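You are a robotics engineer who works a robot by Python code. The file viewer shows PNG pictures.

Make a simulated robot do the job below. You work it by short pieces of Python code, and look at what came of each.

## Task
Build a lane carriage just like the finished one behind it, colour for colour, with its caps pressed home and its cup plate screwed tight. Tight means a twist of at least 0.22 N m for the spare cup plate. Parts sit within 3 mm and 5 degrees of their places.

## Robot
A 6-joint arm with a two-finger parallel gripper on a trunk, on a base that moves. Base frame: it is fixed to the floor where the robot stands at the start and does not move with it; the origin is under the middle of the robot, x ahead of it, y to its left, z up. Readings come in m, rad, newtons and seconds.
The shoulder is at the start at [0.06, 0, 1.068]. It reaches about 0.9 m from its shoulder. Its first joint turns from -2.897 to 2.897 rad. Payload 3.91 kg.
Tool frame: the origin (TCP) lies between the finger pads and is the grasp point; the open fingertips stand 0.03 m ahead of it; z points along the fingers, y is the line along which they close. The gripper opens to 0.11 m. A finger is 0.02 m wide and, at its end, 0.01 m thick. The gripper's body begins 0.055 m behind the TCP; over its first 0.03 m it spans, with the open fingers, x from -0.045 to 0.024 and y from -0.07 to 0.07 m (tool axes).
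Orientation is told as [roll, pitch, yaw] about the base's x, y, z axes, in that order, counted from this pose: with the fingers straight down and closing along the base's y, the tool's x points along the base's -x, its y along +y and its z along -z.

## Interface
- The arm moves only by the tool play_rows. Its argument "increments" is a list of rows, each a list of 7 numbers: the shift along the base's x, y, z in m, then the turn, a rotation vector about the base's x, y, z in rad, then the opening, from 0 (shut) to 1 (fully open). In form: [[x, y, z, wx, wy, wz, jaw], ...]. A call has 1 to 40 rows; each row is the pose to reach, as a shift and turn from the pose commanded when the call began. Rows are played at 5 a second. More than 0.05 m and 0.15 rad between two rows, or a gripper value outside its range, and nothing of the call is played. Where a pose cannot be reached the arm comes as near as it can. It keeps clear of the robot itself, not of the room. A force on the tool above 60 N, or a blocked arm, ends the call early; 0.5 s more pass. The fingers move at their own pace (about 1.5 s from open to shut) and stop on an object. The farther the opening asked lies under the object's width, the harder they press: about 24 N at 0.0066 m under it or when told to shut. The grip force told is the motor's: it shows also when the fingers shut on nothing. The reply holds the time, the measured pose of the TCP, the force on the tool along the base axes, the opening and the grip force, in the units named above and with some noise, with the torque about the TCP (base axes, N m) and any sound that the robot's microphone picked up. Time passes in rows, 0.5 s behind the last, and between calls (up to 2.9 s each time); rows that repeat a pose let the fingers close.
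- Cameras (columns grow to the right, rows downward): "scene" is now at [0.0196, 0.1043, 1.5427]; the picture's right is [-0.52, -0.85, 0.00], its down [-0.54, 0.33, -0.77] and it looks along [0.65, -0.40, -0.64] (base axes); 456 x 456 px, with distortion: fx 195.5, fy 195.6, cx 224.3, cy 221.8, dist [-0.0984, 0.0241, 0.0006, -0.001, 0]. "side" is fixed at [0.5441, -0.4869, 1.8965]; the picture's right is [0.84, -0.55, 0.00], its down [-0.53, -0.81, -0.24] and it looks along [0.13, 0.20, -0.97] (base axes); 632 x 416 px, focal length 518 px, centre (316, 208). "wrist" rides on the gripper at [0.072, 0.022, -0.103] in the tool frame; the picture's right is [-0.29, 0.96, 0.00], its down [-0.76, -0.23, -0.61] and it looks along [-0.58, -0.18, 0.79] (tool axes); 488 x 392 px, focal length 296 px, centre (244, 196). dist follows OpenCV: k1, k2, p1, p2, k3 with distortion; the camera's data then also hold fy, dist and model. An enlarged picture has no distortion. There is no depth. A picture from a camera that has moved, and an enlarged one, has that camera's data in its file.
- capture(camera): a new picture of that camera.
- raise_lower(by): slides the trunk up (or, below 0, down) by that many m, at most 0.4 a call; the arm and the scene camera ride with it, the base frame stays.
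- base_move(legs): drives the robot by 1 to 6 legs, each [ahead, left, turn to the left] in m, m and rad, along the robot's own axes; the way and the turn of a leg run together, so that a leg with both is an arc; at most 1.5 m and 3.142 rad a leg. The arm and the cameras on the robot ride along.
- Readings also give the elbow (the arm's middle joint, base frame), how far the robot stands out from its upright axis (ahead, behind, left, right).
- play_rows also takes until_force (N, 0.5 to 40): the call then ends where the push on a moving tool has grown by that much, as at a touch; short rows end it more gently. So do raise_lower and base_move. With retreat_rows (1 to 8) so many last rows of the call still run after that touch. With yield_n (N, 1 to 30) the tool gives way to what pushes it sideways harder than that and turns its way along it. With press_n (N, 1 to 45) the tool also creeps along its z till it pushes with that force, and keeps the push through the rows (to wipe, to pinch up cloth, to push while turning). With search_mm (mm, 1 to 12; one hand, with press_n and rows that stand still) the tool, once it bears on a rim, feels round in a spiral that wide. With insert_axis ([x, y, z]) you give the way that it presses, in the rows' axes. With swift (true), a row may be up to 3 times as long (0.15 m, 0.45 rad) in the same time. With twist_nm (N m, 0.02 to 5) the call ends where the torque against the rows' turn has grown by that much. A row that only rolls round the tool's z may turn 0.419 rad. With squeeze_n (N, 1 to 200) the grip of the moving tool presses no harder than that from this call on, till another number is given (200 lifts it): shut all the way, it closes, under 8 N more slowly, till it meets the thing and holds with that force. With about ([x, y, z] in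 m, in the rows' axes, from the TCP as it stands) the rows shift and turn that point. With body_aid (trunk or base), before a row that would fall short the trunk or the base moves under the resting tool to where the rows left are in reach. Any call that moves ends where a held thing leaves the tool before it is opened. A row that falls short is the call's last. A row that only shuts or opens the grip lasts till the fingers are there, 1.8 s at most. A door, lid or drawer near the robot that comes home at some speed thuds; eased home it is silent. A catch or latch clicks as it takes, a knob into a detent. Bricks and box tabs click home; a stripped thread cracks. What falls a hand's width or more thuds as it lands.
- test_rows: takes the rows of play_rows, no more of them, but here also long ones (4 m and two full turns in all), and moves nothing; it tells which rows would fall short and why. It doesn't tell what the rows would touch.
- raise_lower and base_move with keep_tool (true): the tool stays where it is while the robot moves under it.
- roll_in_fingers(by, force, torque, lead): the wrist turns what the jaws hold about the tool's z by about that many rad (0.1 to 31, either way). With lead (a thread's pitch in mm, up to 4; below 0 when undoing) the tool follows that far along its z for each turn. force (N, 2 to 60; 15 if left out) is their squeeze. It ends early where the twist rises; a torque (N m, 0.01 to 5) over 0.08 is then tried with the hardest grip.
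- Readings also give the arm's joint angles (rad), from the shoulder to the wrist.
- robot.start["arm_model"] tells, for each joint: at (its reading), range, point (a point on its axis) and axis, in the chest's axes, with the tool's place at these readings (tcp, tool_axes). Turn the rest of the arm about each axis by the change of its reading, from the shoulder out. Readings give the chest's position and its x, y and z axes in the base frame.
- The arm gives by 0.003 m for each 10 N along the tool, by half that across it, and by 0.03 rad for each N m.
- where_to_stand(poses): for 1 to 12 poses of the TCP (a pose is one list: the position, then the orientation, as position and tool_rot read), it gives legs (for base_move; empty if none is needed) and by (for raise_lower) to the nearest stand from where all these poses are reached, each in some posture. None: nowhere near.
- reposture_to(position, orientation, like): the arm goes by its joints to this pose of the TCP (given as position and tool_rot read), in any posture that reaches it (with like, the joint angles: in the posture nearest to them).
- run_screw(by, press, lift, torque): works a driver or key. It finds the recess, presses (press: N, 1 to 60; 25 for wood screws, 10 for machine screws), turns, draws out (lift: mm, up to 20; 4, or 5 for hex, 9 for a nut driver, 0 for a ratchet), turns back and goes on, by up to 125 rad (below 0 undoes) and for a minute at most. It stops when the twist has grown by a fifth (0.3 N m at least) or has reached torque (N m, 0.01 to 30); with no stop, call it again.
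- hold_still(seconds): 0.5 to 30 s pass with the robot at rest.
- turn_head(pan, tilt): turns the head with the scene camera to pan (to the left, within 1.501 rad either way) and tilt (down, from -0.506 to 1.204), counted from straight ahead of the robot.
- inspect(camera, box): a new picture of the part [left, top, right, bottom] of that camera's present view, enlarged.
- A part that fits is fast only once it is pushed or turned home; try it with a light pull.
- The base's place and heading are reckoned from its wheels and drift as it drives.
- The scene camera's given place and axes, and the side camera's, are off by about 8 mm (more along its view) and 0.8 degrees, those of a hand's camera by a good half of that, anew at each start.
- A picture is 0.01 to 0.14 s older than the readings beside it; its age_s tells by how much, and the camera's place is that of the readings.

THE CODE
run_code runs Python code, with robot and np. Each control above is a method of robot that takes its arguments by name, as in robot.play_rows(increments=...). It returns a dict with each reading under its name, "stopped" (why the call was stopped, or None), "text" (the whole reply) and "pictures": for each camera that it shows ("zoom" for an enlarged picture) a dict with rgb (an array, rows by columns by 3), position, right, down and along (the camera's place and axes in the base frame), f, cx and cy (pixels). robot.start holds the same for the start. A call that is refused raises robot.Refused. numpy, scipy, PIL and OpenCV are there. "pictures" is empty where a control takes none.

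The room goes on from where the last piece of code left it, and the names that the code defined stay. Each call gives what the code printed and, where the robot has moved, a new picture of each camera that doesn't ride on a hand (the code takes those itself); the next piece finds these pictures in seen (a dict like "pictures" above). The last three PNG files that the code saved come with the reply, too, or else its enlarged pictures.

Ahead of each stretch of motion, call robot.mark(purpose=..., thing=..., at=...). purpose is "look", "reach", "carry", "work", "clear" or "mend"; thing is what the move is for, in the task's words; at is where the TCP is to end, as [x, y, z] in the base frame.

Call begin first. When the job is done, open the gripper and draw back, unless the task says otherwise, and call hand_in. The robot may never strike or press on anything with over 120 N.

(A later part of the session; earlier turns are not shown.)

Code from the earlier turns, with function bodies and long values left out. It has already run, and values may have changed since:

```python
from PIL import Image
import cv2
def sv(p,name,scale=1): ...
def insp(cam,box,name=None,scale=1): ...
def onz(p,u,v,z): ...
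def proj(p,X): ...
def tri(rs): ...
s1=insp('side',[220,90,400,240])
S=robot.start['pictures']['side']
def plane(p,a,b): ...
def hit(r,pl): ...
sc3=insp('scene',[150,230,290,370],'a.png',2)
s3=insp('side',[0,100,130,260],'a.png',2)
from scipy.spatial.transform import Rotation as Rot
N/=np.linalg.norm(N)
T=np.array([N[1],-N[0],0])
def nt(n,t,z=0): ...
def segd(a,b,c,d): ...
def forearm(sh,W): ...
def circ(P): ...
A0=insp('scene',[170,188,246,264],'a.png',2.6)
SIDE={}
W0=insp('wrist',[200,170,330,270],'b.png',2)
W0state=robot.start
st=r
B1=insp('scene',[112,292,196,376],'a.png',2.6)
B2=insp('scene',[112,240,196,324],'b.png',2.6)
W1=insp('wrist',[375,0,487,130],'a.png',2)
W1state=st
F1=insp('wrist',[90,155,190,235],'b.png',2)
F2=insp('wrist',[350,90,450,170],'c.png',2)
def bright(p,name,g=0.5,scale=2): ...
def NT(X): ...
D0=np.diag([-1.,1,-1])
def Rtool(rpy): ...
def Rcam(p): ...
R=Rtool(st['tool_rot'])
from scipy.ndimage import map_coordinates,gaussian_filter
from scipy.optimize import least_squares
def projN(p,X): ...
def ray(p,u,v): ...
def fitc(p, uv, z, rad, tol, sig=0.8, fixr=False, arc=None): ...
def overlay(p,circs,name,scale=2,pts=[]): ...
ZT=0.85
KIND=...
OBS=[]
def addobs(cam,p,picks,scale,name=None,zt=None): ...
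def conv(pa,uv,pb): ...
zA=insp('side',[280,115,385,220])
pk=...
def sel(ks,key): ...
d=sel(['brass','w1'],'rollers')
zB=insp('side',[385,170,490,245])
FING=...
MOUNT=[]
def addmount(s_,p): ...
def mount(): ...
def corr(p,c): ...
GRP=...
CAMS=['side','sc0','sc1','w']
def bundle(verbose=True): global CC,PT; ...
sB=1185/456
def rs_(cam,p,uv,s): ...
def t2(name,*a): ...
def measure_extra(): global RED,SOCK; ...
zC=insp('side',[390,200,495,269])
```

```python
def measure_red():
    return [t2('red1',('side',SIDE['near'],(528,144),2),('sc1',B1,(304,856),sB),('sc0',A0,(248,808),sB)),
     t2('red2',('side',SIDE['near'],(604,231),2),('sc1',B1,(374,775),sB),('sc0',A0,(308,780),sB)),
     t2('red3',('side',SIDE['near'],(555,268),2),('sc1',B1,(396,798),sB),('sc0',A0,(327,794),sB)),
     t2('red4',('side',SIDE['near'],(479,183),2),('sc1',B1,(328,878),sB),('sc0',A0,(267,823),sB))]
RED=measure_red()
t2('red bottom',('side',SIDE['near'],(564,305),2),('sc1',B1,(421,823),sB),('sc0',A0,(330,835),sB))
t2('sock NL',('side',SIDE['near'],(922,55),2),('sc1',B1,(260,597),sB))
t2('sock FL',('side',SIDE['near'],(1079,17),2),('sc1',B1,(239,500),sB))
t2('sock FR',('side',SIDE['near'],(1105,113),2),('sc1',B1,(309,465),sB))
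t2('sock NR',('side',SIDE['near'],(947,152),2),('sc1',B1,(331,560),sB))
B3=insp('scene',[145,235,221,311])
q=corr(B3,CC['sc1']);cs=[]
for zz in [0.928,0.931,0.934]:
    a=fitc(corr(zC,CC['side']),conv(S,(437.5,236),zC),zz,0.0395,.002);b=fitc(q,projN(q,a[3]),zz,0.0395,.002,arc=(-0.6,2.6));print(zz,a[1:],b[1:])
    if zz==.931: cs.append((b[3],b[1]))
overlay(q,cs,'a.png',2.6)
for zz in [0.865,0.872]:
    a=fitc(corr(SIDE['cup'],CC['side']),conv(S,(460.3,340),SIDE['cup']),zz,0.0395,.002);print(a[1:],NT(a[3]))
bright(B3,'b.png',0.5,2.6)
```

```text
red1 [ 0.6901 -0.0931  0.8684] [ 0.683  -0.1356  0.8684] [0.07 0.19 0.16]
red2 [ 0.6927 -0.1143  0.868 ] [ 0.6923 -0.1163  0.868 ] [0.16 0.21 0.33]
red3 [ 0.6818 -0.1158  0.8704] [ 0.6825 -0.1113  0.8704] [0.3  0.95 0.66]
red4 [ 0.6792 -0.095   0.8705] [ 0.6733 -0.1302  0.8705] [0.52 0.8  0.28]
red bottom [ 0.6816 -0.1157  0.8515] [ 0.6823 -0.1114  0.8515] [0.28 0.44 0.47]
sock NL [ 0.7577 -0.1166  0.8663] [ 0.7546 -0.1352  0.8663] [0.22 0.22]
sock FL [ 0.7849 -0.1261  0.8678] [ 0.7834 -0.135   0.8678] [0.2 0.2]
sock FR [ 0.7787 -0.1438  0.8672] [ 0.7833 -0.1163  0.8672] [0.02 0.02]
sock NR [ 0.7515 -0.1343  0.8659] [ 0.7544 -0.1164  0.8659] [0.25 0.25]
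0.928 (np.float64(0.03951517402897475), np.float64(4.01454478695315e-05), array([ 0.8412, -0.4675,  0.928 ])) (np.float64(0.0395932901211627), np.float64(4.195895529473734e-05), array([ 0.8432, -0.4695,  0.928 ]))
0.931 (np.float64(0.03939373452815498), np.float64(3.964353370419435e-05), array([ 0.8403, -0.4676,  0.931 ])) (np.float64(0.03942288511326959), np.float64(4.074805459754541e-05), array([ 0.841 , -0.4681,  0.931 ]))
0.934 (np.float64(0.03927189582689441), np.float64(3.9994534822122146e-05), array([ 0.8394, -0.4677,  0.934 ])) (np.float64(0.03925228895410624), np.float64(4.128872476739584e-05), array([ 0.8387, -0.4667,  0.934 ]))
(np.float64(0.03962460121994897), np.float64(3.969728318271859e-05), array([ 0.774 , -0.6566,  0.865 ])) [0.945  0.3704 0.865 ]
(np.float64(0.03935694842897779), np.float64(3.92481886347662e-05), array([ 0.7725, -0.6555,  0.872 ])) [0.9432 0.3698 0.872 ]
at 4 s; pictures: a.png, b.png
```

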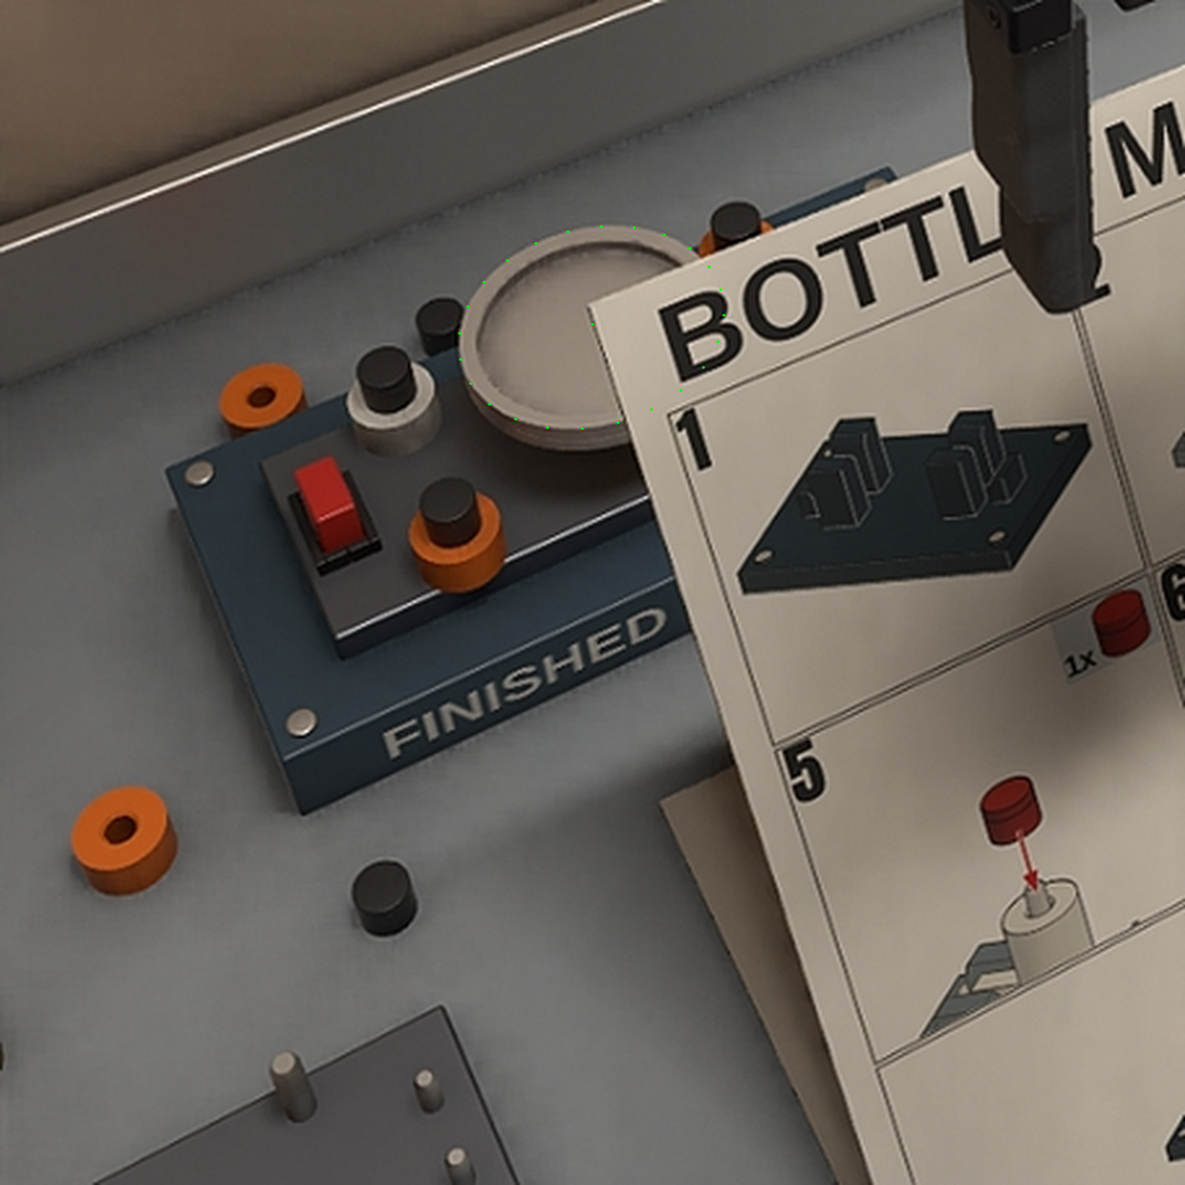

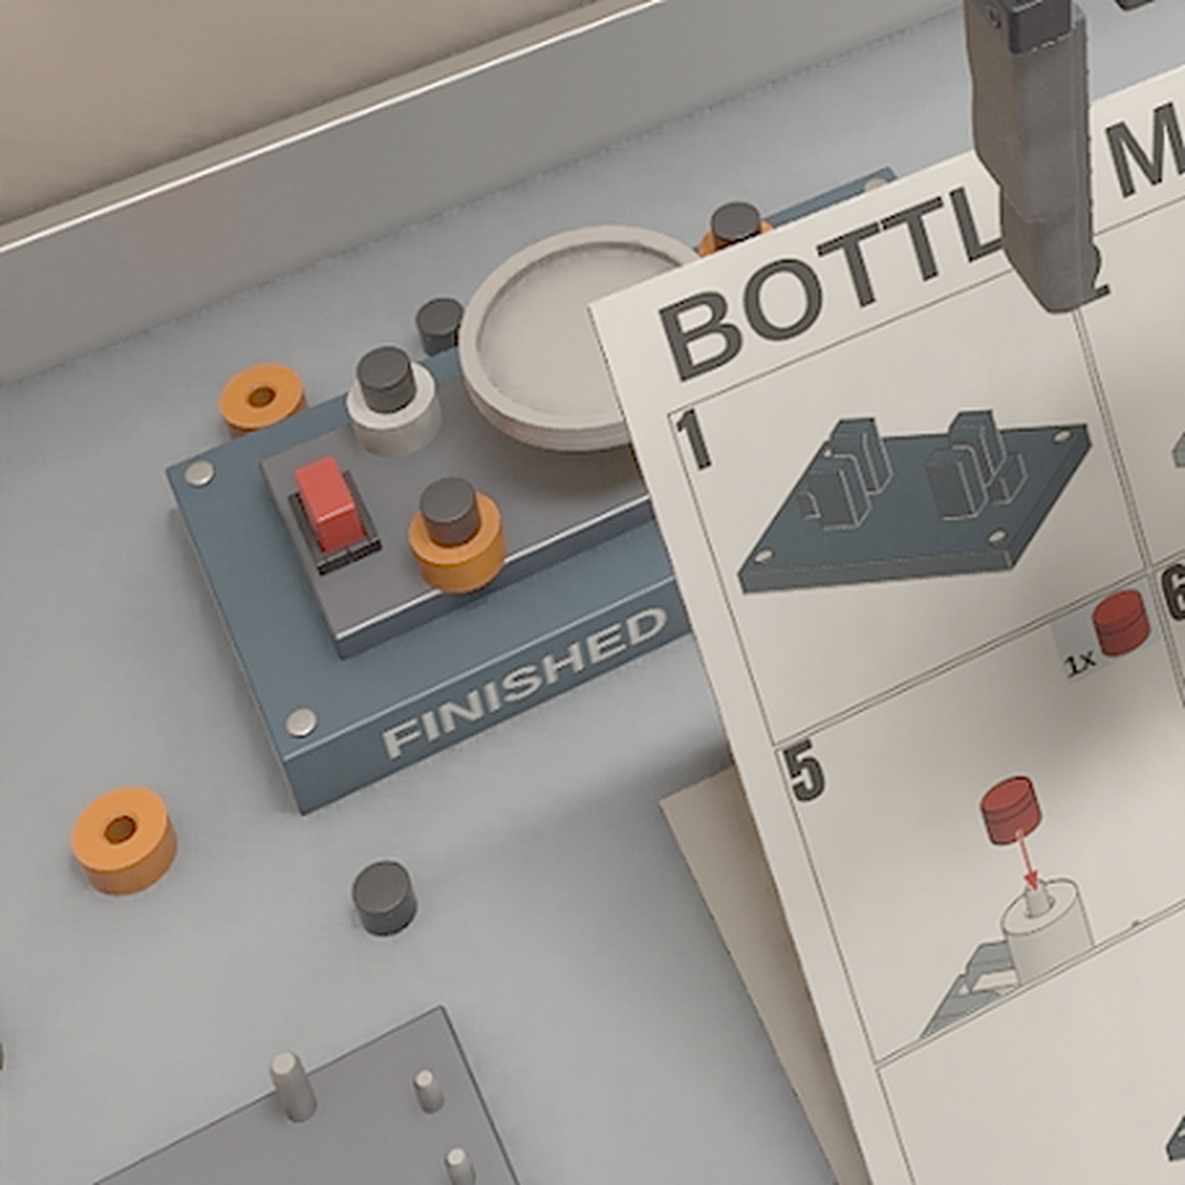

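```python
YAW0=float(np.arctan2(N[1],N[0]))
CMD={'p':np.array(st['position']),'R':Rot.from_euler('xyz',[0.002,0.001,-0.3345]),'j':1.0}
LOG=[]
def smooth(wps,blend=0.05):
    W=[np.array(w,float) for w in wps];out=[W[0]]
    L=lambda a,b:max(np.linalg.norm((a-b)[:3]),1e-9)
    for i in range(1,len(W)-1):
        a,b,c=W[i-1:i+2];fa=min(blend/L(a,b),0.5 if i>1 else 0.6);fc=min(blend/L(b,c),0.5 if i<len(W)-2 else 0.6)
        p,q=b+(a-b)*fa,b+(c-b)*fc
        out+=list(np.linspace(out[-1],p,30)[1:])
        out+=[(1-s)**2*p+2*s*(1-s)*b+s*s*q for s in np.linspace(0,1,30)[1:]]
    out+=list(np.linspace(out[-1],W[-1],60)[1:])
    return np.array(out)
def timed(P,v=0.2,acc=0.45):
    ds=np.maximum(np.linalg.norm(np.diff(P[:,:3],axis=0),axis=1),np.abs(np.diff(P[:,3]))*v/0.7)+1e-9
    s=np.r_[0,np.cumsum(ds)];L=s[-1];vp=min(v,np.sqrt(L*acc));ta=vp/acc;Tt=L/vp+ta
    n=max(2,int(np.ceil(Tt/0.2)));t=np.arange(1,n+1)/n*Tt
    ss=np.where(t<ta,.5*acc*t*t,np.where(t>Tt-ta,L-.5*acc*(Tt-t)**2,vp*(t-ta/2)))
    return np.stack([np.interp(ss,s,P[:,k]) for k in range(P.shape[1])],1)
def cyaw(): return CMD['R'].as_euler('xyz')[2]
TILT=np.zeros(2)
def torows(Q):
    e0=CMD['R'].as_euler('xyz');rows=[]
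    for i,q in enumerate(Q):
        f=min(1,(i+1)/max(1,len(Q)*.6))
        R=Rot.from_euler('xyz',[e0[0]*(1-f)+TILT[0]*f,e0[1]*(1-f)+TILT[1]*f,q[3]])
        rows.append([*map(float,q[:3]-CMD['p']),*map(float,(R*CMD['R'].inv()).as_rotvec()),float(np.clip(q[4],0,1))])
    return rows
def campose(p):
    mp,mR=mount();R=Rcam(p)@mR.T;return p['position']-R@mp,R
def after(r,sync=False):
    global st,WP,POSE
    st=r;WP=robot.capture(camera='wrist')['pictures']['wrist'];addmount(r,WP)
    P,R=campose(WP);POSE=(P,R);e=Rot.from_matrix(R@D0).as_euler('xyz')
    print('t',r['time_s'],'stop',r['stopped'],'pos',np.array(r['position']),'camTCP',P,'nt',NT(P),'rpy',e,'\n   cam-cmd mm',(P-CMD['p'])*1e3,'F',r['wrist_force'],'M',r['moment'],'w',r['width'],'gf',r['gripper_force'],'trunk',r['trunk travel left (down, up)'][1])
    extra=[l for l in r['text'].split('\n') if l.split(':')[0] not in robot.start]
    if extra: print('   ',extra)
    LOG.append((r,P,R,CMD['p'].copy()))
    if sync or r['stopped']: CMD['p']=P.copy();CMD['R']=Rot.from_matrix(R@D0)
    return r
def play(rows,sync=False,**kw):
    r=robot.play_rows(increments=rows,**kw);l=rows[-1]
    CMD['p']=CMD['p']+np.array(l[:3]);CMD['R']=Rot.from_rotvec(l[3:6])*CMD['R'];CMD['j']=l[6]
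    return after(r,sync)
def wp(P,psi=0,w=None): return [*P,YAW0+psi,CMD['j'] if w is None else w/0.11]
def here(): return [*CMD['p'],cyaw(),CMD['j']]
def plan(wps,v=0.2,blend=0.05,acc=0.45): return timed(smooth([here()]+list(wps),blend),v,acc)
sheetA=np.array([0.7081,-0.3846,1.1135]);sheetB=sheetA+T*0.43;sheetC=nt(0.648,0.134,0.85)
def clear(Q):
    sh=np.array(st['chest position'])+0.06*np.array(st['chest axes'][0]);o=[]
    for q in Q:
        W=q[:3]+[0,0,.205];f=forearm(sh.copy(),W)
        if f is None: o.append((9,0,0,0));continue
        R=Rtool([0,0,q[3]])
        e=lambda a,b:min(segd(a,b,sheetA,sheetB),segd(a,b,sheetA,sheetC))
        body=min(e(q[:3]+R@[x,y,-.05],q[:3]+R@[x,y,-.125]) for x,y in [(.03,.072),(.03,-.072),(-.035,.072),(-.035,-.072),(-.055,0),(.09,.022)])
        o.append((f[2],e(f[0],f[1]),e(W,q[:3]-[0,0,.04]),body))
    o=np.array(o);print('rows',len(Q),'max reach %.3f forearm axis %.3f hand axis %.3f body %.3f'%(o[:,0].max(),*o[:,1:].min(0)))
    return o
ZT=0.849
tgt=np.r_[PT['w1'][:2],ZT+0.03+0.04]
Q=plan([wp(nt(0.76,0.02,1.2),0,0.07),wp(tgt+[0,0,.05]-N*.015,0,0.044),wp(tgt,0,0.044)],blend=0.1);clear(Q)
rows=torows(Q);print(robot.test_rows(increments=rows)['text'])
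robot.mark(purpose='reach',thing='white roller',at=[*map(float,PT['w1'][:2]),ZT+0.032])
r=play(rows);sv(WP,'a.png',2)
```

```text
rows 17 max reach 0.575 forearm axis 0.204 hand axis 0.088 body 0.099
every row is in reach
t 8.1 stop None pos [ 0.9056 -0.2074  0.9215] camTCP [ 0.9058 -0.2079  0.9205] nt [ 0.9243 -0.0968  0.9205] rpy [-0.0056 -0.002  -0.3308] 
   cam-cmd mm [-0.6132  1.0614  1.4805] F [1.1, -0.4, -0.6] M [-0.01, 0.02, -0.01] w 0.0437 gf 0.1 trunk 0.002
    ["joints allow a turn about the tool's z of: [2.618, -3.316]"]
at 8 s; pictures: scene, side, a.png
```

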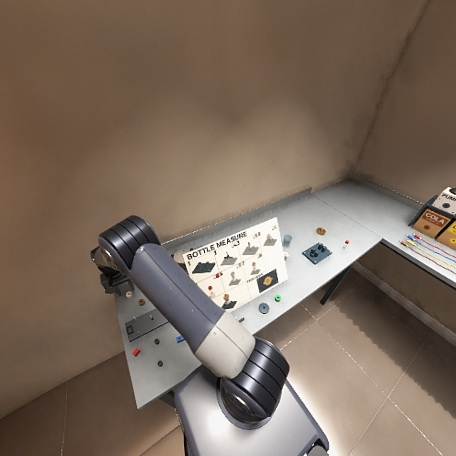

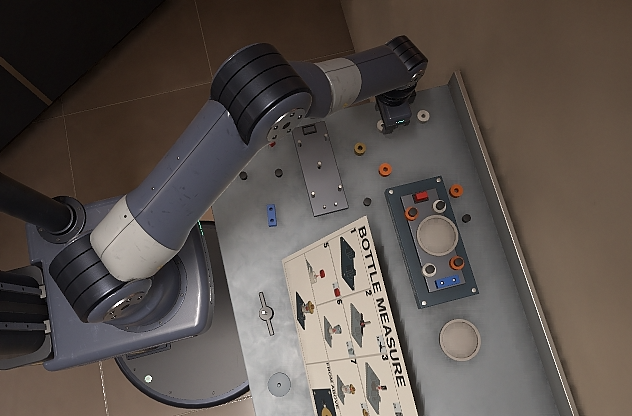

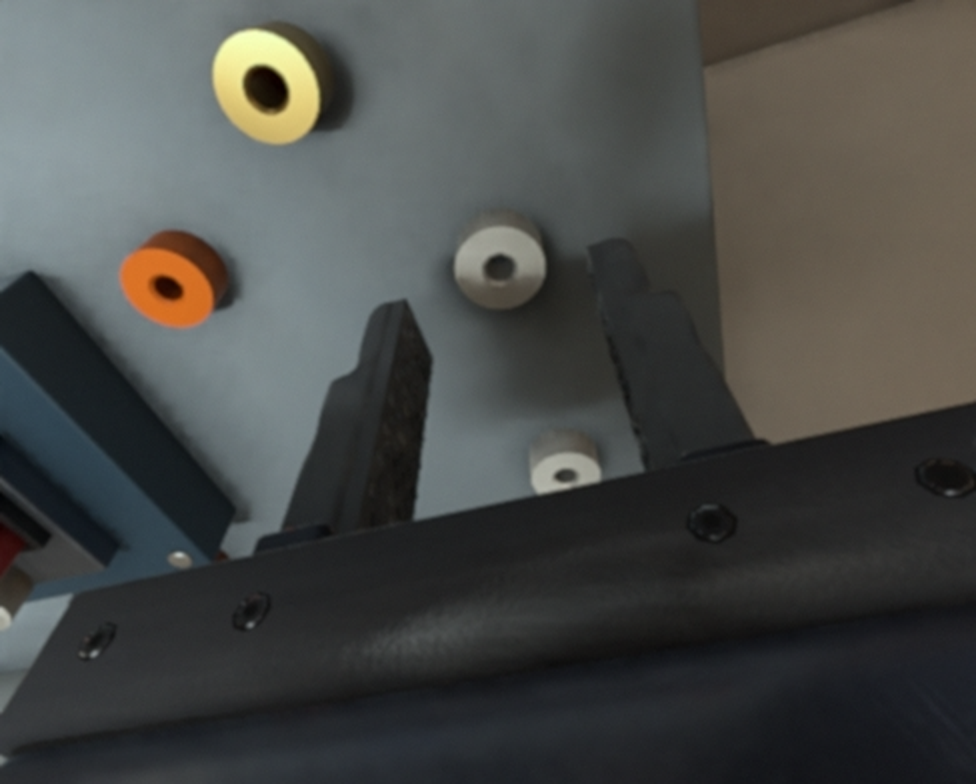

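```python
def zoomat(cam,X,half=41):
    base=WP if cam=='w' else (S if cam=='side' else None)
    if cam=='sc1':
        p=robot.capture(camera='scene')['pictures']['scene'];q=corr(p,CC[cam]);c=(X-q['position'])@Rcam(q)
        u=cv2.projectPoints(c[None],np.zeros(3),np.zeros(3),np.array([[p['f'],0,p['cx']],[0,p['fy'],p['cy']],[0,0,1.]]),p['dist'])[0].ravel();W_,H_=456,456
    else:
        u=projN(corr(base,CC[cam]),X);H_,W_=base['rgb'].shape[:2]
    hy=half*H_/W_;x=np.clip(u[0],half,W_-half);y=np.clip(u[1],hy,H_-hy)
    return insp({'w':'wrist','side':'side','sc1':'scene'}[cam],[int(x-half),int(y-hy),int(x+half),int(y+hy)])
def montage(names,out):
    ims=[Image.open(n) for n in names];w_=max(i.width for i in ims);h_=max(i.height for i in ims);c=min(3,len(ims));rws=(len(ims)+c-1)//c
    M=Image.new('RGB',(w_*c,h_*rws))
    for i,im in enumerate(ims): M.paste(im,((i%c)*w_,(i//c)*h_))
    import os
    for n in names: os.remove(n)
    M.save(out)
def look(keys,add=True,name='a.png',tol=None):
    out={};ns=[]
    for k in keys:
        p=zoomat('w',PT[k]);q=corr(p,CC['w']);rad=KIND[k][1];best=None
        for dx,dy in [(0,0),(1,0),(-1,0),(0,1),(0,-1),(1,1),(1,-1),(-1,1),(-1,-1)]:
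            try: f=fitc(q,projN(q,PT[k]+np.array([dx,dy,0])*min(.002,rad*.45)),PT[k][2],rad,tol or min(.002,rad*.35),sig=1.3)
            except Exception: continue
            sc_=f[2]+abs(f[1]-rad)*.3
            if best is None or sc_<best[0]: best=(sc_,f)
            if sc_<0.00007: break
        u,r_,e,C=best[1]
        print(k,'dev mm nt',np.round(NT(C-PT[k])[:2]*1e3,2),'r %.2f e %.3f'%(r_*1e3,e*1e3));out[k]=C
        if add and e<0.00012 and abs(r_-rad)<.0005: OBS.append(('w',p,k,u))
        overlay(q,[(C,r_)],'/tmp/m_%s.png'%k,1);ns.append('/tmp/m_%s.png'%k)
    montage(ns,name);return out
look(['w1','brass','o1','w2']);bundle()
print([m[0] for m in MOUNT])
```

```text
w1 dev mm nt [2.42 1.3 ] r 12.93 e 0.004
brass dev mm nt [2.84 1.03] r 11.94 e 0.004
o1 dev mm nt [2.65 0.75] r 12.90 e 0.002
w2 dev mm nt [1.84 1.29] r 12.92 e 0.010
side [ 0.0001 -0.0004 -0.007  -0.0037  0.008   0.0072]
sc0 [ 0.0001 -0.0027  0.0055 -0.0003  0.0035 -0.0049]
sc1 [ 0.0023  0.0027 -0.0003  0.0004 -0.001  -0.0072]
w [-0.0039  0.0002  0.0035 -0.013  -0.0051  0.008 ]
aFL [ 0.7881 -0.1684  0.8846] [ 0.8001 -0.096   0.8846]
aFR [ 0.75   -0.2778  0.8846] [0.7995 0.0198 0.8846]
aNL [ 0.7344 -0.1498  0.8846] [ 0.7433 -0.0963  0.8846]
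aNR [ 0.6963 -0.2591  0.8846] [0.7427 0.0195 0.8846]
bL [ 0.6083 -0.2348  0.8644] [0.6516 0.025  0.8644]
bR [ 0.5973 -0.2561  0.8644] [0.648  0.0487 0.8644]
brass [ 0.8371 -0.2272  0.8667] [ 0.8655 -0.0563  0.8667]
capA [ 0.5992 -0.1392  0.8614] [ 0.612  -0.0625  0.8614]
capB [ 0.6647 -0.1753  0.8614] [ 0.6856 -0.0495  0.8614]
capC [ 0.7846 -0.3307  0.8614] [0.8494 0.0586 0.8614]
capD [ 0.9357 -0.4732  0.8614] [1.0386 0.1445 0.8614]
o1 [ 0.8554 -0.2946  0.8627] [0.9047 0.0015 0.8627]
o2 [ 0.9528 -0.4144  0.8627] [1.0357 0.0833 0.8627]
pF [ 0.7246 -0.3007  0.8737] [0.7829 0.0496 0.8737]
pN [ 0.702  -0.2928  0.8737] [0.759  0.0495 0.8737]
stud [ 0.7422 -0.2137  0.8886] [ 0.7714 -0.0383  0.8886]
w1 [ 0.9088 -0.2111  0.8627] [ 0.9282 -0.0948  0.8627]
w2 [ 0.9942 -0.2414  0.8627] [ 1.0187 -0.0937  0.8627]
fing [-0.     -0.0005] [ 0.0134  0.8935  0.1515 -0.3589 -0.059  -0.7979 -0.1189  0.3803]
big [] rms 0.328029104390372
[array([ 0.0732,  0.0221, -0.1019]), array([ 0.0738,  0.0236, -0.1026]), array([ 0.0731,  0.0223, -0.1006])]
at 8 s; pictures: a.png
```

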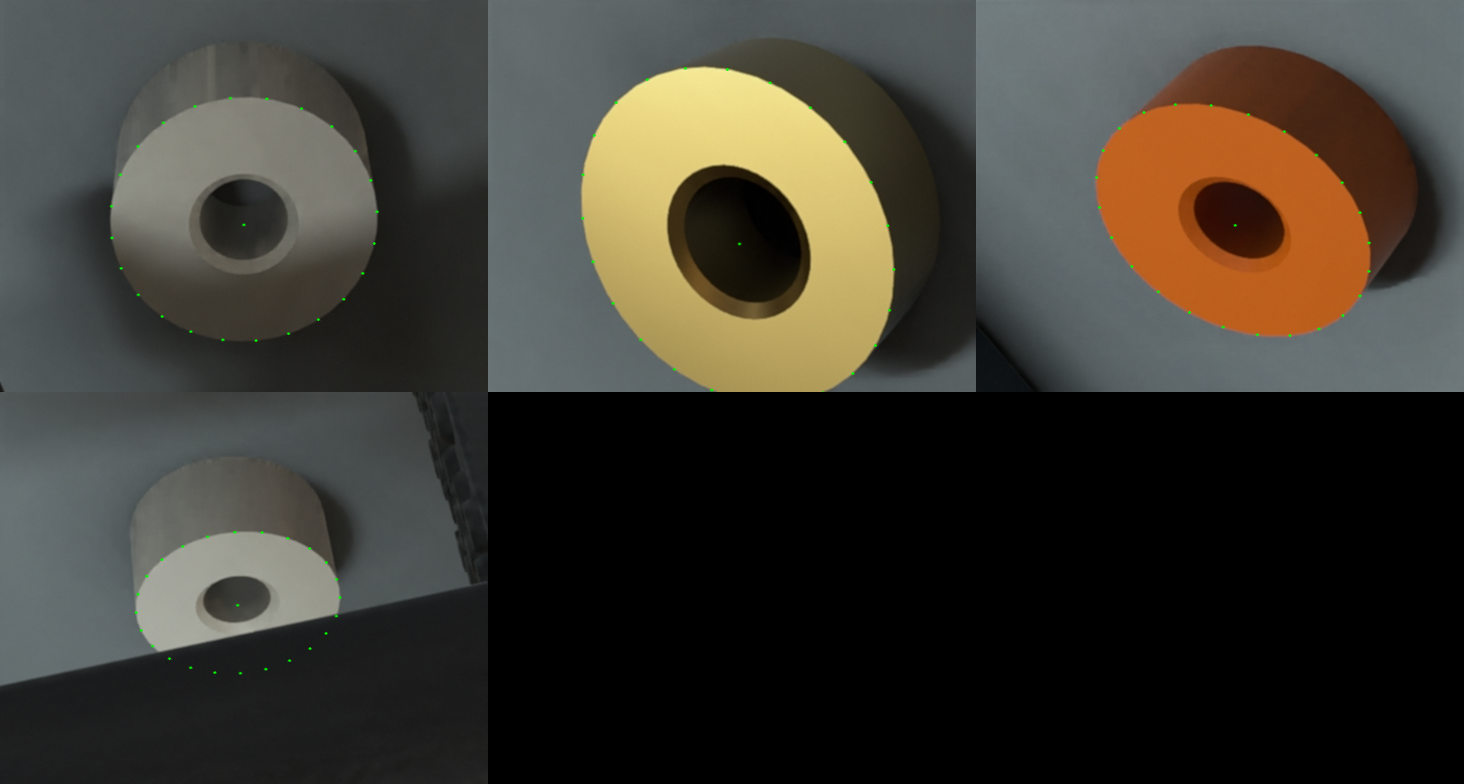

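```python
_mR=mount()[1];print(_mR.T)
az=np.arctan2(-_mR[0,0],_mR[1,0]);el=np.arccos(_mR[2,2])
_r=np.array([-np.sin(az),np.cos(az),0]);_a=np.array([-np.sin(el)*np.cos(az),-np.sin(el)*np.sin(az),np.cos(el)])
MR=np.array([_r,np.cross(_a,_r),_a]).T;MP=np.array([0.0724,0.0221,-0.1026]);print(MR.T)
def mount(): return MP,MR
bundle(False);print(PT['w1'],PT['aFL'],CC['w'])
ZT=PT['w1'][2]-0.014
def resync():
    P,R=campose(WP);CMD['p']=P.copy();CMD['R']=Rot.from_matrix(R@D0)
def grasp(P,psi,width,tip=0.0025,sq=0.008):
    resync();tgt=np.r_[P[:2],ZT+0.03+tip]
    Q=plan([wp(tgt+[0,0,.02],psi),wp(tgt,psi)],v=0.07,blend=0.015,acc=0.15)
    Q=np.vstack([Q,Q[-1],Q[-1]]);Q[-1,4]=(width-sq)/0.11
    return play(torows(Q))
r=grasp(PT['w1'],0,0.026);look(['w1'],add=False);sv(WP,'b.png',2)
```

```text
[[-0.2908  0.9568 -0.0002]
 [-0.759  -0.2308 -0.6088]
 [-0.5825 -0.1768  0.7933]]
[[-0.2908  0.9568  0.    ]
 [-0.759  -0.2307 -0.6088]
 [-0.5825 -0.177   0.7933]]
big [] rms 0.32800283743704073
[ 0.9081 -0.2101  0.8618] [ 0.7873 -0.1675  0.8837] [-0.0035 -0.0013  0.0035 -0.0129 -0.0052  0.0081]
t 10.8 stop None pos [ 0.909  -0.2108  0.8799] camTCP [ 0.9082 -0.2095  0.8797] nt [ 0.927  -0.0961  0.8797] rpy [ 0.003   0.0089 -0.3303] 
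   cam-cmd mm [ 0.0395  0.6538 -0.6187] F [0.5, 0.8, -0.4] M [-0.01, 0.0, -0.01] w 0.0249 gf 23.4 trunk 0.002
    ['mean force: [0.07, -0.18, 0.0]', "joints allow a turn about the tool's z of: [2.618, -3.316]"]
w1 dev mm nt [-0.48 -0.7 ] r 12.95 e 0.036
at 11 s; pictures: scene, side, a.png, b.png
```

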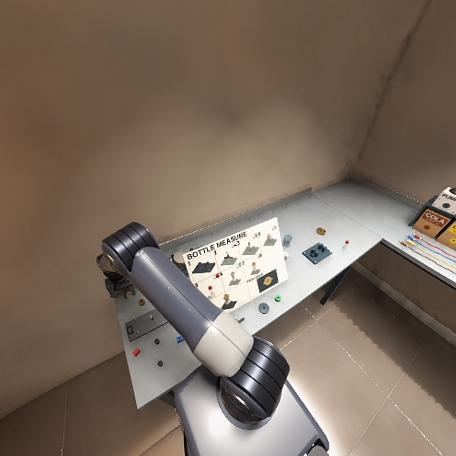

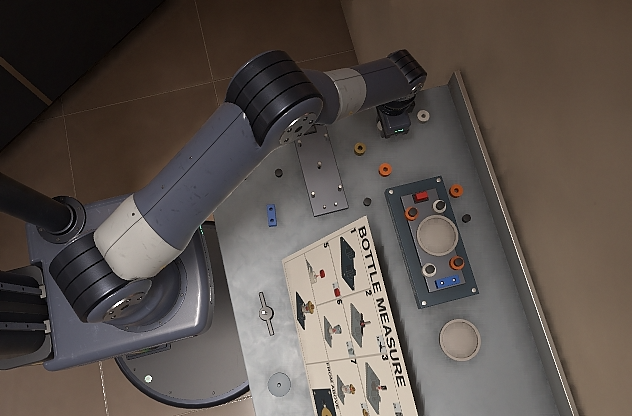

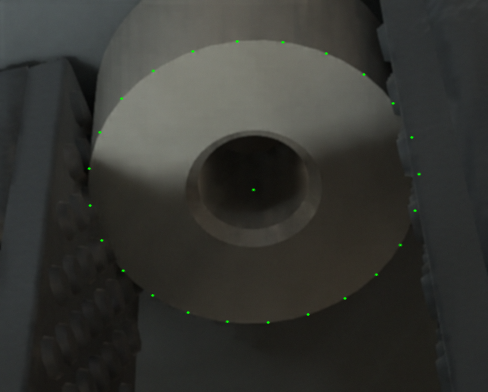

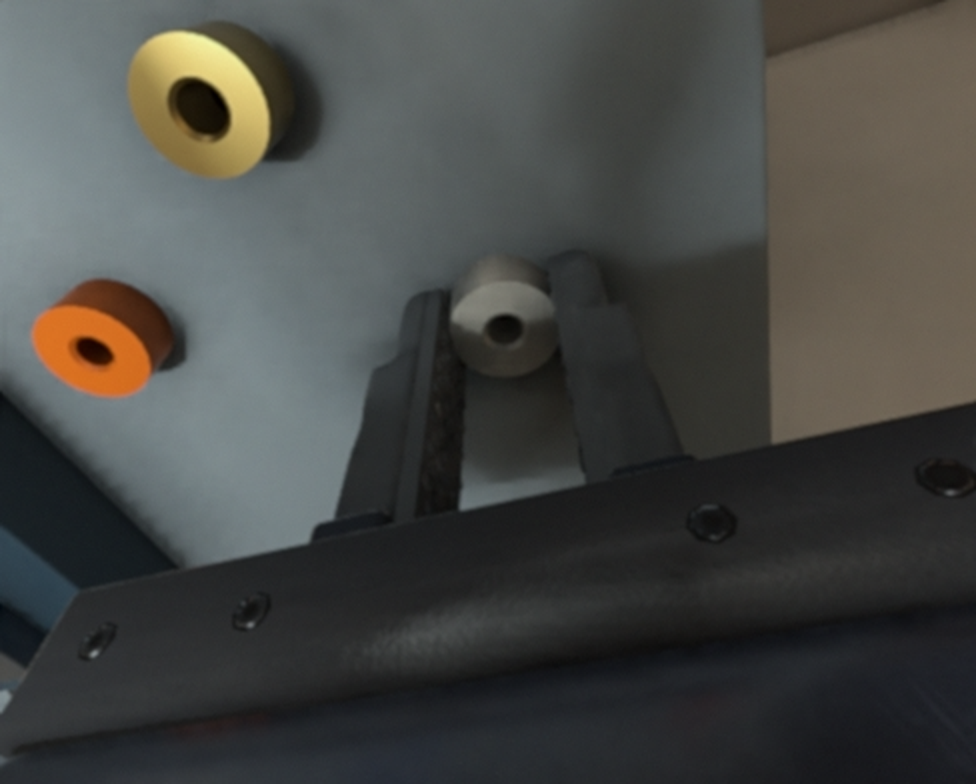

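```python
CMD['R']=Rot.from_euler('xyz',[0.0015,0.0045,-0.3303])
def resync(): CMD['p']=campose(WP)[0].copy()
look(['brass','o1']);bundle(False)
def inhand(k,h,name='b.png'):
    global HELD
    C=look([k],add=False,name=name)[k];P,R=campose(WP)
    HELD={'k':k,'top':R.T@(C-P),'bot':R.T@(C-[0,0,h]-P),'h':h};print('in hand top',HELD['top'],'bot',HELD['bot'])
inhand('w1',0.014)
def tcpfor(X,psi,R=None):
    R=Rtool([0,0,YAW0+psi]) if R is None else R
    return np.array(X)-R@HELD['bot']
def carry(X,psi,gap=0.006,up=0.03,via=[],v=0.2):
    resync();t=tcpfor(X+np.array([0,0,gap]),psi);zc=t[2]+up
    Q=plan([[*CMD['p'][:2],zc,cyaw(),CMD['j']]]+via+[wp(np.r_[t[:2],zc],psi),wp(t,psi)],blend=0.03,v=v,acc=0.35);o=clear(Q)
    assert o[:,1].min()>0.06 and o[:,2].min()>0.06 and o[:,3].min()>0.012
    return play(torows(Q))
ZP=PT['aFL'][2]-0.024
robot.mark(purpose='carry',thing='white roller',at=tcpfor(np.r_[PT['aFL'][:2],ZP],0).tolist())
r=carry(PT['aFL'],0);sv(WP,'b.png',2)
```

```text
brass dev mm nt [-0.65 -1.18] r 11.94 e 0.004
o1 dev mm nt [-0.69 -1.21] r 12.97 e 0.038
big [('w', 'o1', array([ 1. , -1.5])), ('w', 'brass', array([-1.5,  3.1])), ('w', 'o1', array([-1. ,  1.7]))] rms 0.5233128689116561
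w1 dev mm nt [-0.15 -0.57] r 13.01 e 0.037
in hand top [-0.0003 -0.0001  0.0186] bot [-0.0004 -0.0001  0.0326]
rows 9 max reach 0.576 forearm axis 0.193 hand axis 0.232 body 0.159
t 13.0 stop None pos [ 0.7884 -0.1678  0.9241] camTCP [ 0.7855 -0.1662  0.9243] nt [ 0.797  -0.0972  0.9243] rpy [ 0.0012 -0.0032 -0.3315] 
   cam-cmd mm [-1.4998  0.6677  2.7181] F [-0.1, -0.2, 0.0] M [0.05, -0.01, 0.0] w 0.0249 gf 23.5 trunk 0.002
    ["joints allow a turn about the tool's z of: [2.443, -3.491]"]
at 13 s; pictures: scene, side, a.png, b.png
```

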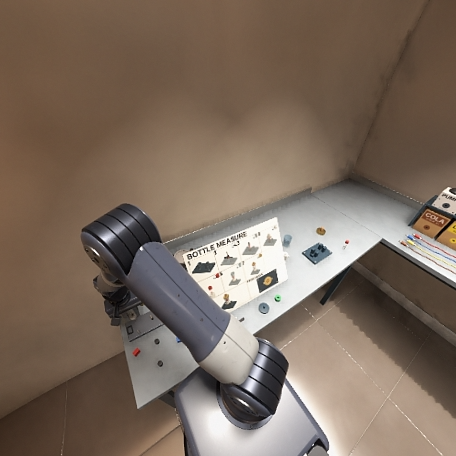

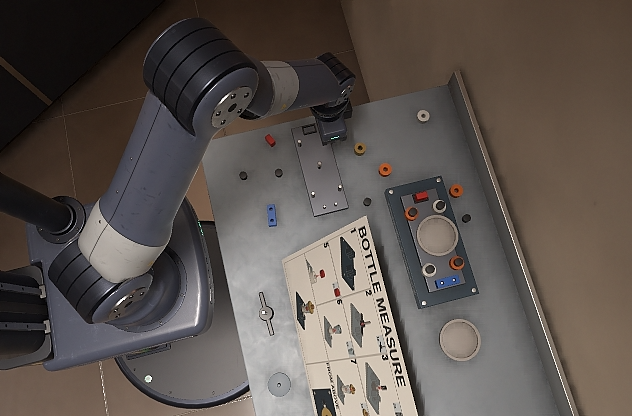

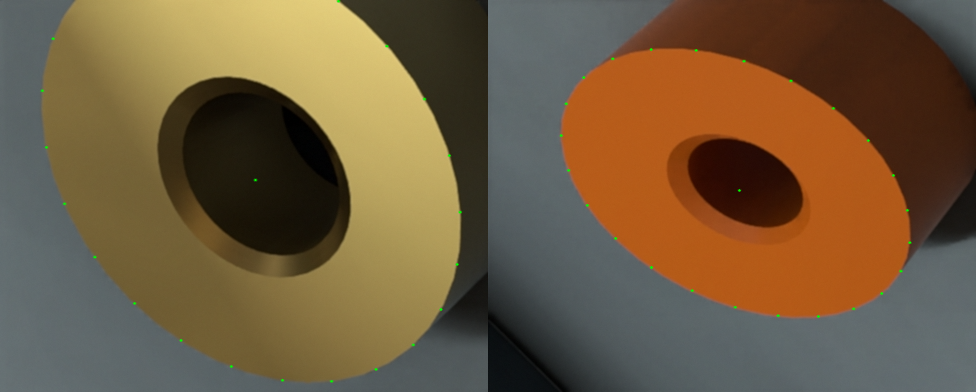

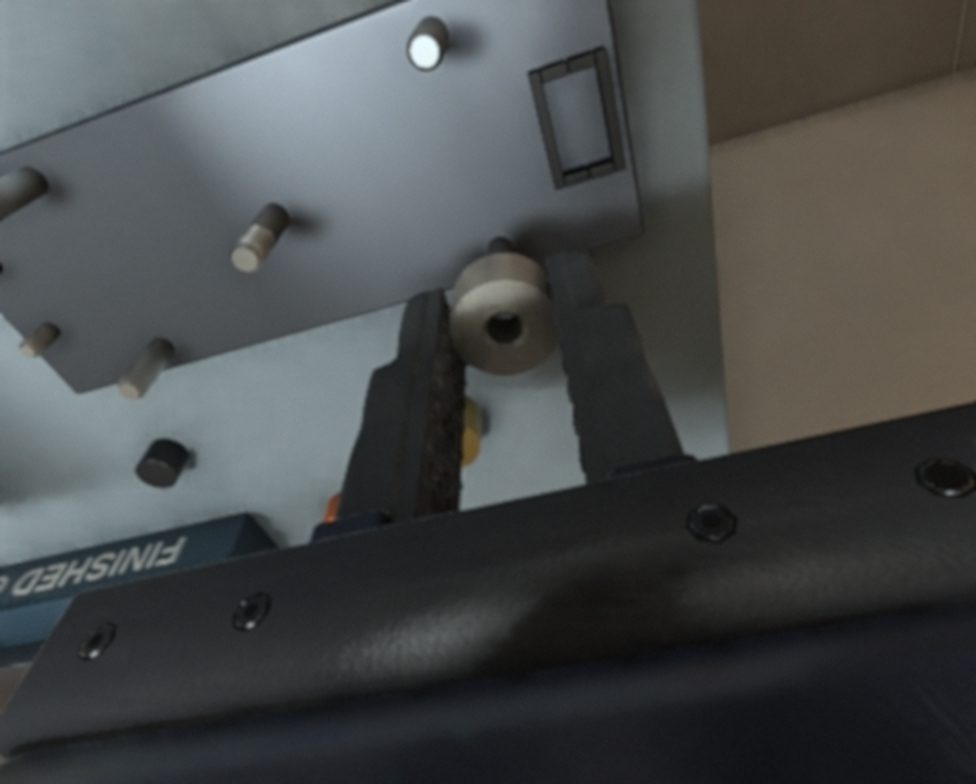

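```python
VIEW={}
def vkey(p): return tuple(np.round(p['position'],4))
def vcorr(p,d):
    q=dict(p);q['position']=p['position']+d[:3];q['right'],q['down'],q['along']=(Rot.from_rotvec(d[3:]).as_matrix()@Rcam(p)).T;return q
def wq(p): return corr(vcorr(p,VIEW.get(vkey(p),np.zeros(6))),CC['w'])
SIGV=np.array([.0008]*3+[.0012]*3)
def bundle(verbose=True):
    global CC
    ks=sorted({o[2] for o in OBS});gs=sorted({GRP[k] for k in ks});vs=sorted({vkey(o[1]) for o in OBS if o[0]=='w'})
    x0=list(np.concatenate([CC[c] for c in CAMS]))
    for k in ks: x0+=list(PT[k][:2])
    for g in gs: x0.append([PT[k][2] for k in ks if GRP[k]==g][0])
    iv=len(x0)
    for v in vs: x0+=list(VIEW.get(v,np.zeros(6)))
    x0+=[0,0]
    def un(x): return {c:x[6*i:6*i+6] for i,c in enumerate(CAMS)},{k:np.r_[x[24+2*i:26+2*i],x[24+2*len(ks)+gs.index(GRP[k])]] for i,k in enumerate(ks)},{v:x[iv+6*i:iv+6*i+6] for i,v in enumerate(vs)}
    keys=[(o[0],vkey(o[1])) for o in OBS]
    def res(x):
        C,P,V=un(x);out=[];cache={}
        for (cam,p,k,u),key in zip(OBS,keys):
            if key not in cache:
                q=corr(vcorr(p,V[key[1]]) if cam=='w' else p,C[cam]);cache[key]=(q['position'],Rcam(q))
            o,R=cache[key];c=(P[k]-o)@R
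            out+=list((c[:2]-(u-[p['cx'],p['cy']])*c[2]/p['f'])/0.00007)
        for p,X,u in FING:
            q=dict(p);q['position']=MP;q['right'],q['down'],q['along']=MR.T;q=corr(q,C['w'])
            X=np.array(X)+[np.sign(X[0])*x[-1],0,x[-2]]
            out+=list((projN(q,X)-u)*.15/q['f']/0.0002)
        out+=[x[-1]/.0005,x[-2]/.0004]
        for c in CAMS: out+=list(C[c][:3]/(.004 if c=='w' else .01))+list(C[c][3:]/(.008 if c=='w' else .015))
        for v in vs: out+=list(V[v]/SIGV)
        return np.array(out)
    s=least_squares(res,np.array(x0,float),loss='soft_l1',f_scale=2,x_scale=0.001,max_nfev=30)
    CC,P,V=un(s.x);PT.update(P);VIEW.update(V);rs=res(s.x)
    if verbose:
        for c in CAMS: print(c,CC[c])
        for k in ks: print(k,PT[k],NT(PT[k]))
        for v in vs: print(np.array(v),V[v]*1e3)
        print('fing',s.x[-2:],rs[2*len(OBS):2*len(OBS)+2*len(FING)])
    print('big',[(o[0],o[2],np.round(rs[2*i:2*i+2],1)) for i,o in enumerate(OBS) if np.abs(rs[2*i:2*i+2]).max()>2.5],'rms',rs[:2*len(OBS)].std())
def campose(p):
    p=vcorr(p,VIEW.get(vkey(p),np.zeros(6)));R=Rcam(p)@MR.T;return p['position']-R@MP,R
def look(keys,add=True,name='a.png',tol=None,at=None):
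    global LAST
    out={};ns=[];LAST=[]
    for k in keys:
        X=PT[k] if at is None else at;rad=KIND[k][1]
        dist=np.linalg.norm(X-WP['position'])
        p=zoomat('w',X,max(41,int(rad/dist*296*1.9)));q=wq(p);best=None
        for dx,dy in [(0,0),(1,0),(-1,0),(0,1),(0,-1),(1,1),(1,-1),(-1,1),(-1,-1),(2,0),(-2,0),(0,2),(0,-2)]:
            try: f=fitc(q,projN(q,X+np.array([dx,dy,0])*min(.002,rad*.45)),X[2],rad,tol or min(.002,rad*.35),sig=1.3)
            except Exception: continue
            sc_=f[2]+abs(f[1]-rad)*.3
            if best is None or sc_<best[0]: best=(sc_,f)
            if sc_<0.00005: break
        u,r_,e,C=best[1]
        print(k,'dev mm nt',np.round(NT(C-X)[:2]*1e3,2),'r %.2f e %.3f'%(r_*1e3,e*1e3));out[k]=C;out[k+'_r']=r_
        if e<0.0001 and abs(r_-rad)<.0003:
            LAST.append(('w',p,k,u))
            if add: OBS.append(('w',p,k,u))
        overlay(q,[(C,r_)],'/tmp/m_%s.png'%k,1);ns.append('/tmp/m_%s.png'%k)
    montage(ns,name);return out
look(['aNL','stud','aFR','pF','capC']);bundle()
print(campose(WP))
```

```text
aNL dev mm nt [-1.56  0.1 ] r 2.86 e 0.003
stud dev mm nt [-1.28  0.7 ] r 3.03 e 0.020
aFR dev mm nt [-0.84  1.53] r 2.86 e 0.019
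pF dev mm nt [-1.09  1.73] r 2.05 e 0.027
capC dev mm nt [-0.46  2.18] r 8.01 e 0.040
side [ 0.0012 -0.0005 -0.0068 -0.0036  0.0052  0.0063]
sc0 [-0.0002 -0.0016  0.0037 -0.001   0.0033 -0.0061]
sc1 [ 0.0019  0.0034 -0.0017 -0.0004 -0.001  -0.0089]
w [-0.004  -0.0006  0.0036 -0.0088 -0.0027  0.0078]
aFL [ 0.7866 -0.1667  0.8836] [ 0.7982 -0.0972  0.8836]
aFR [ 0.7487 -0.2762  0.8836] [0.7978 0.0187 0.8836]
aNL [ 0.7329 -0.1481  0.8836] [ 0.7414 -0.0974  0.8836]
aNR [ 0.695  -0.2576  0.8836] [0.741  0.0185 0.8836]
bL [ 0.6069 -0.2334  0.8635] [0.6498 0.0242 0.8635]
bR [ 0.5959 -0.2547  0.8635] [0.6462 0.0479 0.8635]
brass [ 0.8357 -0.2254  0.8658] [ 0.8637 -0.0575  0.8658]
capA [ 0.5976 -0.1377  0.8606] [ 0.61   -0.0634  0.8606]
capB [ 0.6632 -0.1738  0.8606] [ 0.6837 -0.0505  0.8606]
capC [ 0.7833 -0.3291  0.8606] [0.8477 0.0575 0.8606]
capD [ 0.9345 -0.4715  0.8606] [1.0368 0.1433 0.8606]
o1 [ 0.8541 -0.2929  0.8617] [0.9029 0.0003 0.8617]
o2 [ 0.9516 -0.4126  0.8617] [1.034  0.0821 0.8617]
pF [ 0.7234 -0.2991  0.8727] [0.7813 0.0486 0.8727]
pN [ 0.7007 -0.2913  0.8727] [0.7573 0.0485 0.8727]
stud [ 0.7409 -0.2121  0.8877] [ 0.7696 -0.0394  0.8877]
w1 [ 0.9074 -0.2093  0.8617] [ 0.9263 -0.096   0.8617]
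w2 [ 0.9927 -0.2395  0.8617] [ 1.0168 -0.0951  0.8617]
[ 0.5035 -0.418   1.3293] [ 0.1174 -0.5529 -0.0417 -0.8074 -0.3129 -0.403 ]
[ 0.7239 -0.1218  1.0267] [ 0.9046 -0.1815 -0.6178  0.6115 -0.2401  0.6345]
[ 0.8438 -0.162   1.0219] [-0.5675  0.8153  0.2103  0.5035  0.2366 -0.3136]
[ 0.8476 -0.1657  0.983 ] [-0.3812 -0.0112  0.3979 -0.2252  0.0805 -0.3603]
fing [-0.     -0.0005] [ 0.1247  0.7208  0.061  -0.2885 -0.0429 -0.7753 -0.1697  0.4032]
big [] rms 0.4796957712399425
(array([ 0.7865, -0.1663,  0.9237]), array([[-0.9458,  0.3248,  0.0037],
       [ 0.3248,  0.9458,  0.0007],
       [-0.0033,  0.0019, -1.    ]]))
at 13 s; pictures: a.png
```

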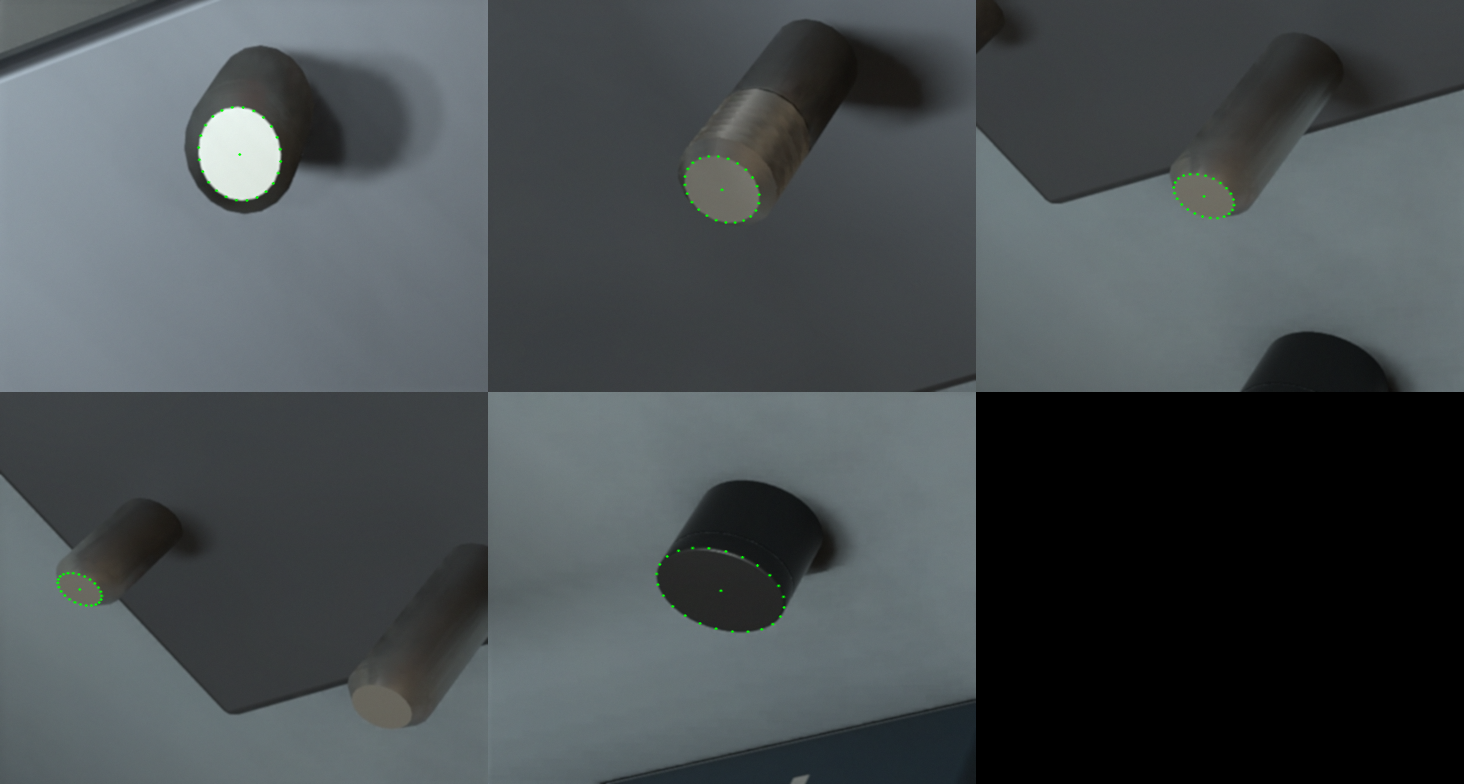

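```python
for k in ['w1','w2','o1','o2']: KIND[k]=(.014,.01295)
KIND['brass']=(.018,.01195)
for k in ['aNL','aFL','aNR','aFR']: KIND[k]=(.036,.00283)
def reheld(name='b.png',upd=True):
    P,R=campose(WP);k=HELD['k'];o=look([k],add=False,name=name,at=P+R@HELD['top']);c=wq(WP)['position']
    C=c+(o[k]-c)*KIND[k][1]/o[k+'_r'];top=R.T@(C-P);top0=R.T@(o[k]-P)
    print('top by radius',top*1e3,'at old depth',top0*1e3,'old',HELD['top']*1e3)
    if upd: HELD['bot']=HELD['bot']+top0-HELD['top'];HELD['top']=top0
reheld()
P,R=campose(WP);print('bottom - axle',NT(P+R@HELD['bot']-PT['aFL'])*1e3)
ZT=PT['w1'][2]-0.014;ZP=ZT+0.012
def lower(X,psi,zend,F=6,ztop=None,v=0.02):
    resync();P,R=campose(WP);t=tcpfor(np.r_[X[:2],zend],psi,R);t0=tcpfor(np.r_[X[:2],(X[2] if ztop is None else ztop)+0.003],psi,R)
    t0[2]=min(t0[2],CMD['p'][2]-0.0005)
    Q=plan([[*t0,cyaw(),CMD['j']],[*t,cyaw(),CMD['j']]],v=v,blend=0.002,acc=0.1)
    r=play(torows(Q),until_force=F);P,R=campose(WP);print('bottom at',NT(P+R@HELD['bot']-np.r_[X[:2],0])*1e3);return r
print(ZT,ZP)
r=lower(PT['aFL'],0,ZP-0.001,F=4);sv(WP,'a.png',2)
```

```text
w1 dev mm nt [-0.31  0.06] r 13.02 e 0.036
top by radius [ 0.4184 -0.0594 17.8918] at old depth [ 0.0141 -0.1605 18.5545] old [-0.2983 -0.1033 18.5556]
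bottom - axle [-0.0589 -0.1602  7.5019]
0.8477022186864998 0.8597022186864998
t 15.8 stop stopped in row 10: the force on the tool changed by as much as was asked; the commanded pose now lies on the row's line, as far along as the tool got pos [ 0.7869 -0.1685  0.8928] camTCP [ 0.7872 -0.1663  0.893 ] nt [ 0.7986 -0.0977  0.893 ] rpy [ 0.0024 -0.002  -0.3306] 
   cam-cmd mm [0.6967 0.1533 1.7381] F [0.0, 0.0, 0.8] M [0.03, 0.02, -0.04] w 0.0249 gf 23.4 trunk 0.001
    ["joints allow a turn about the tool's z of: [2.443, -3.491]", "stopped in row 10: the force on the tool changed by as much as was asked; the commanded pose now lies on the row's line, as far along as the tool got"]
bottom at [  0.5687  -0.3856 860.44  ]
at 16 s; pictures: scene, side, b.png, a.png
```

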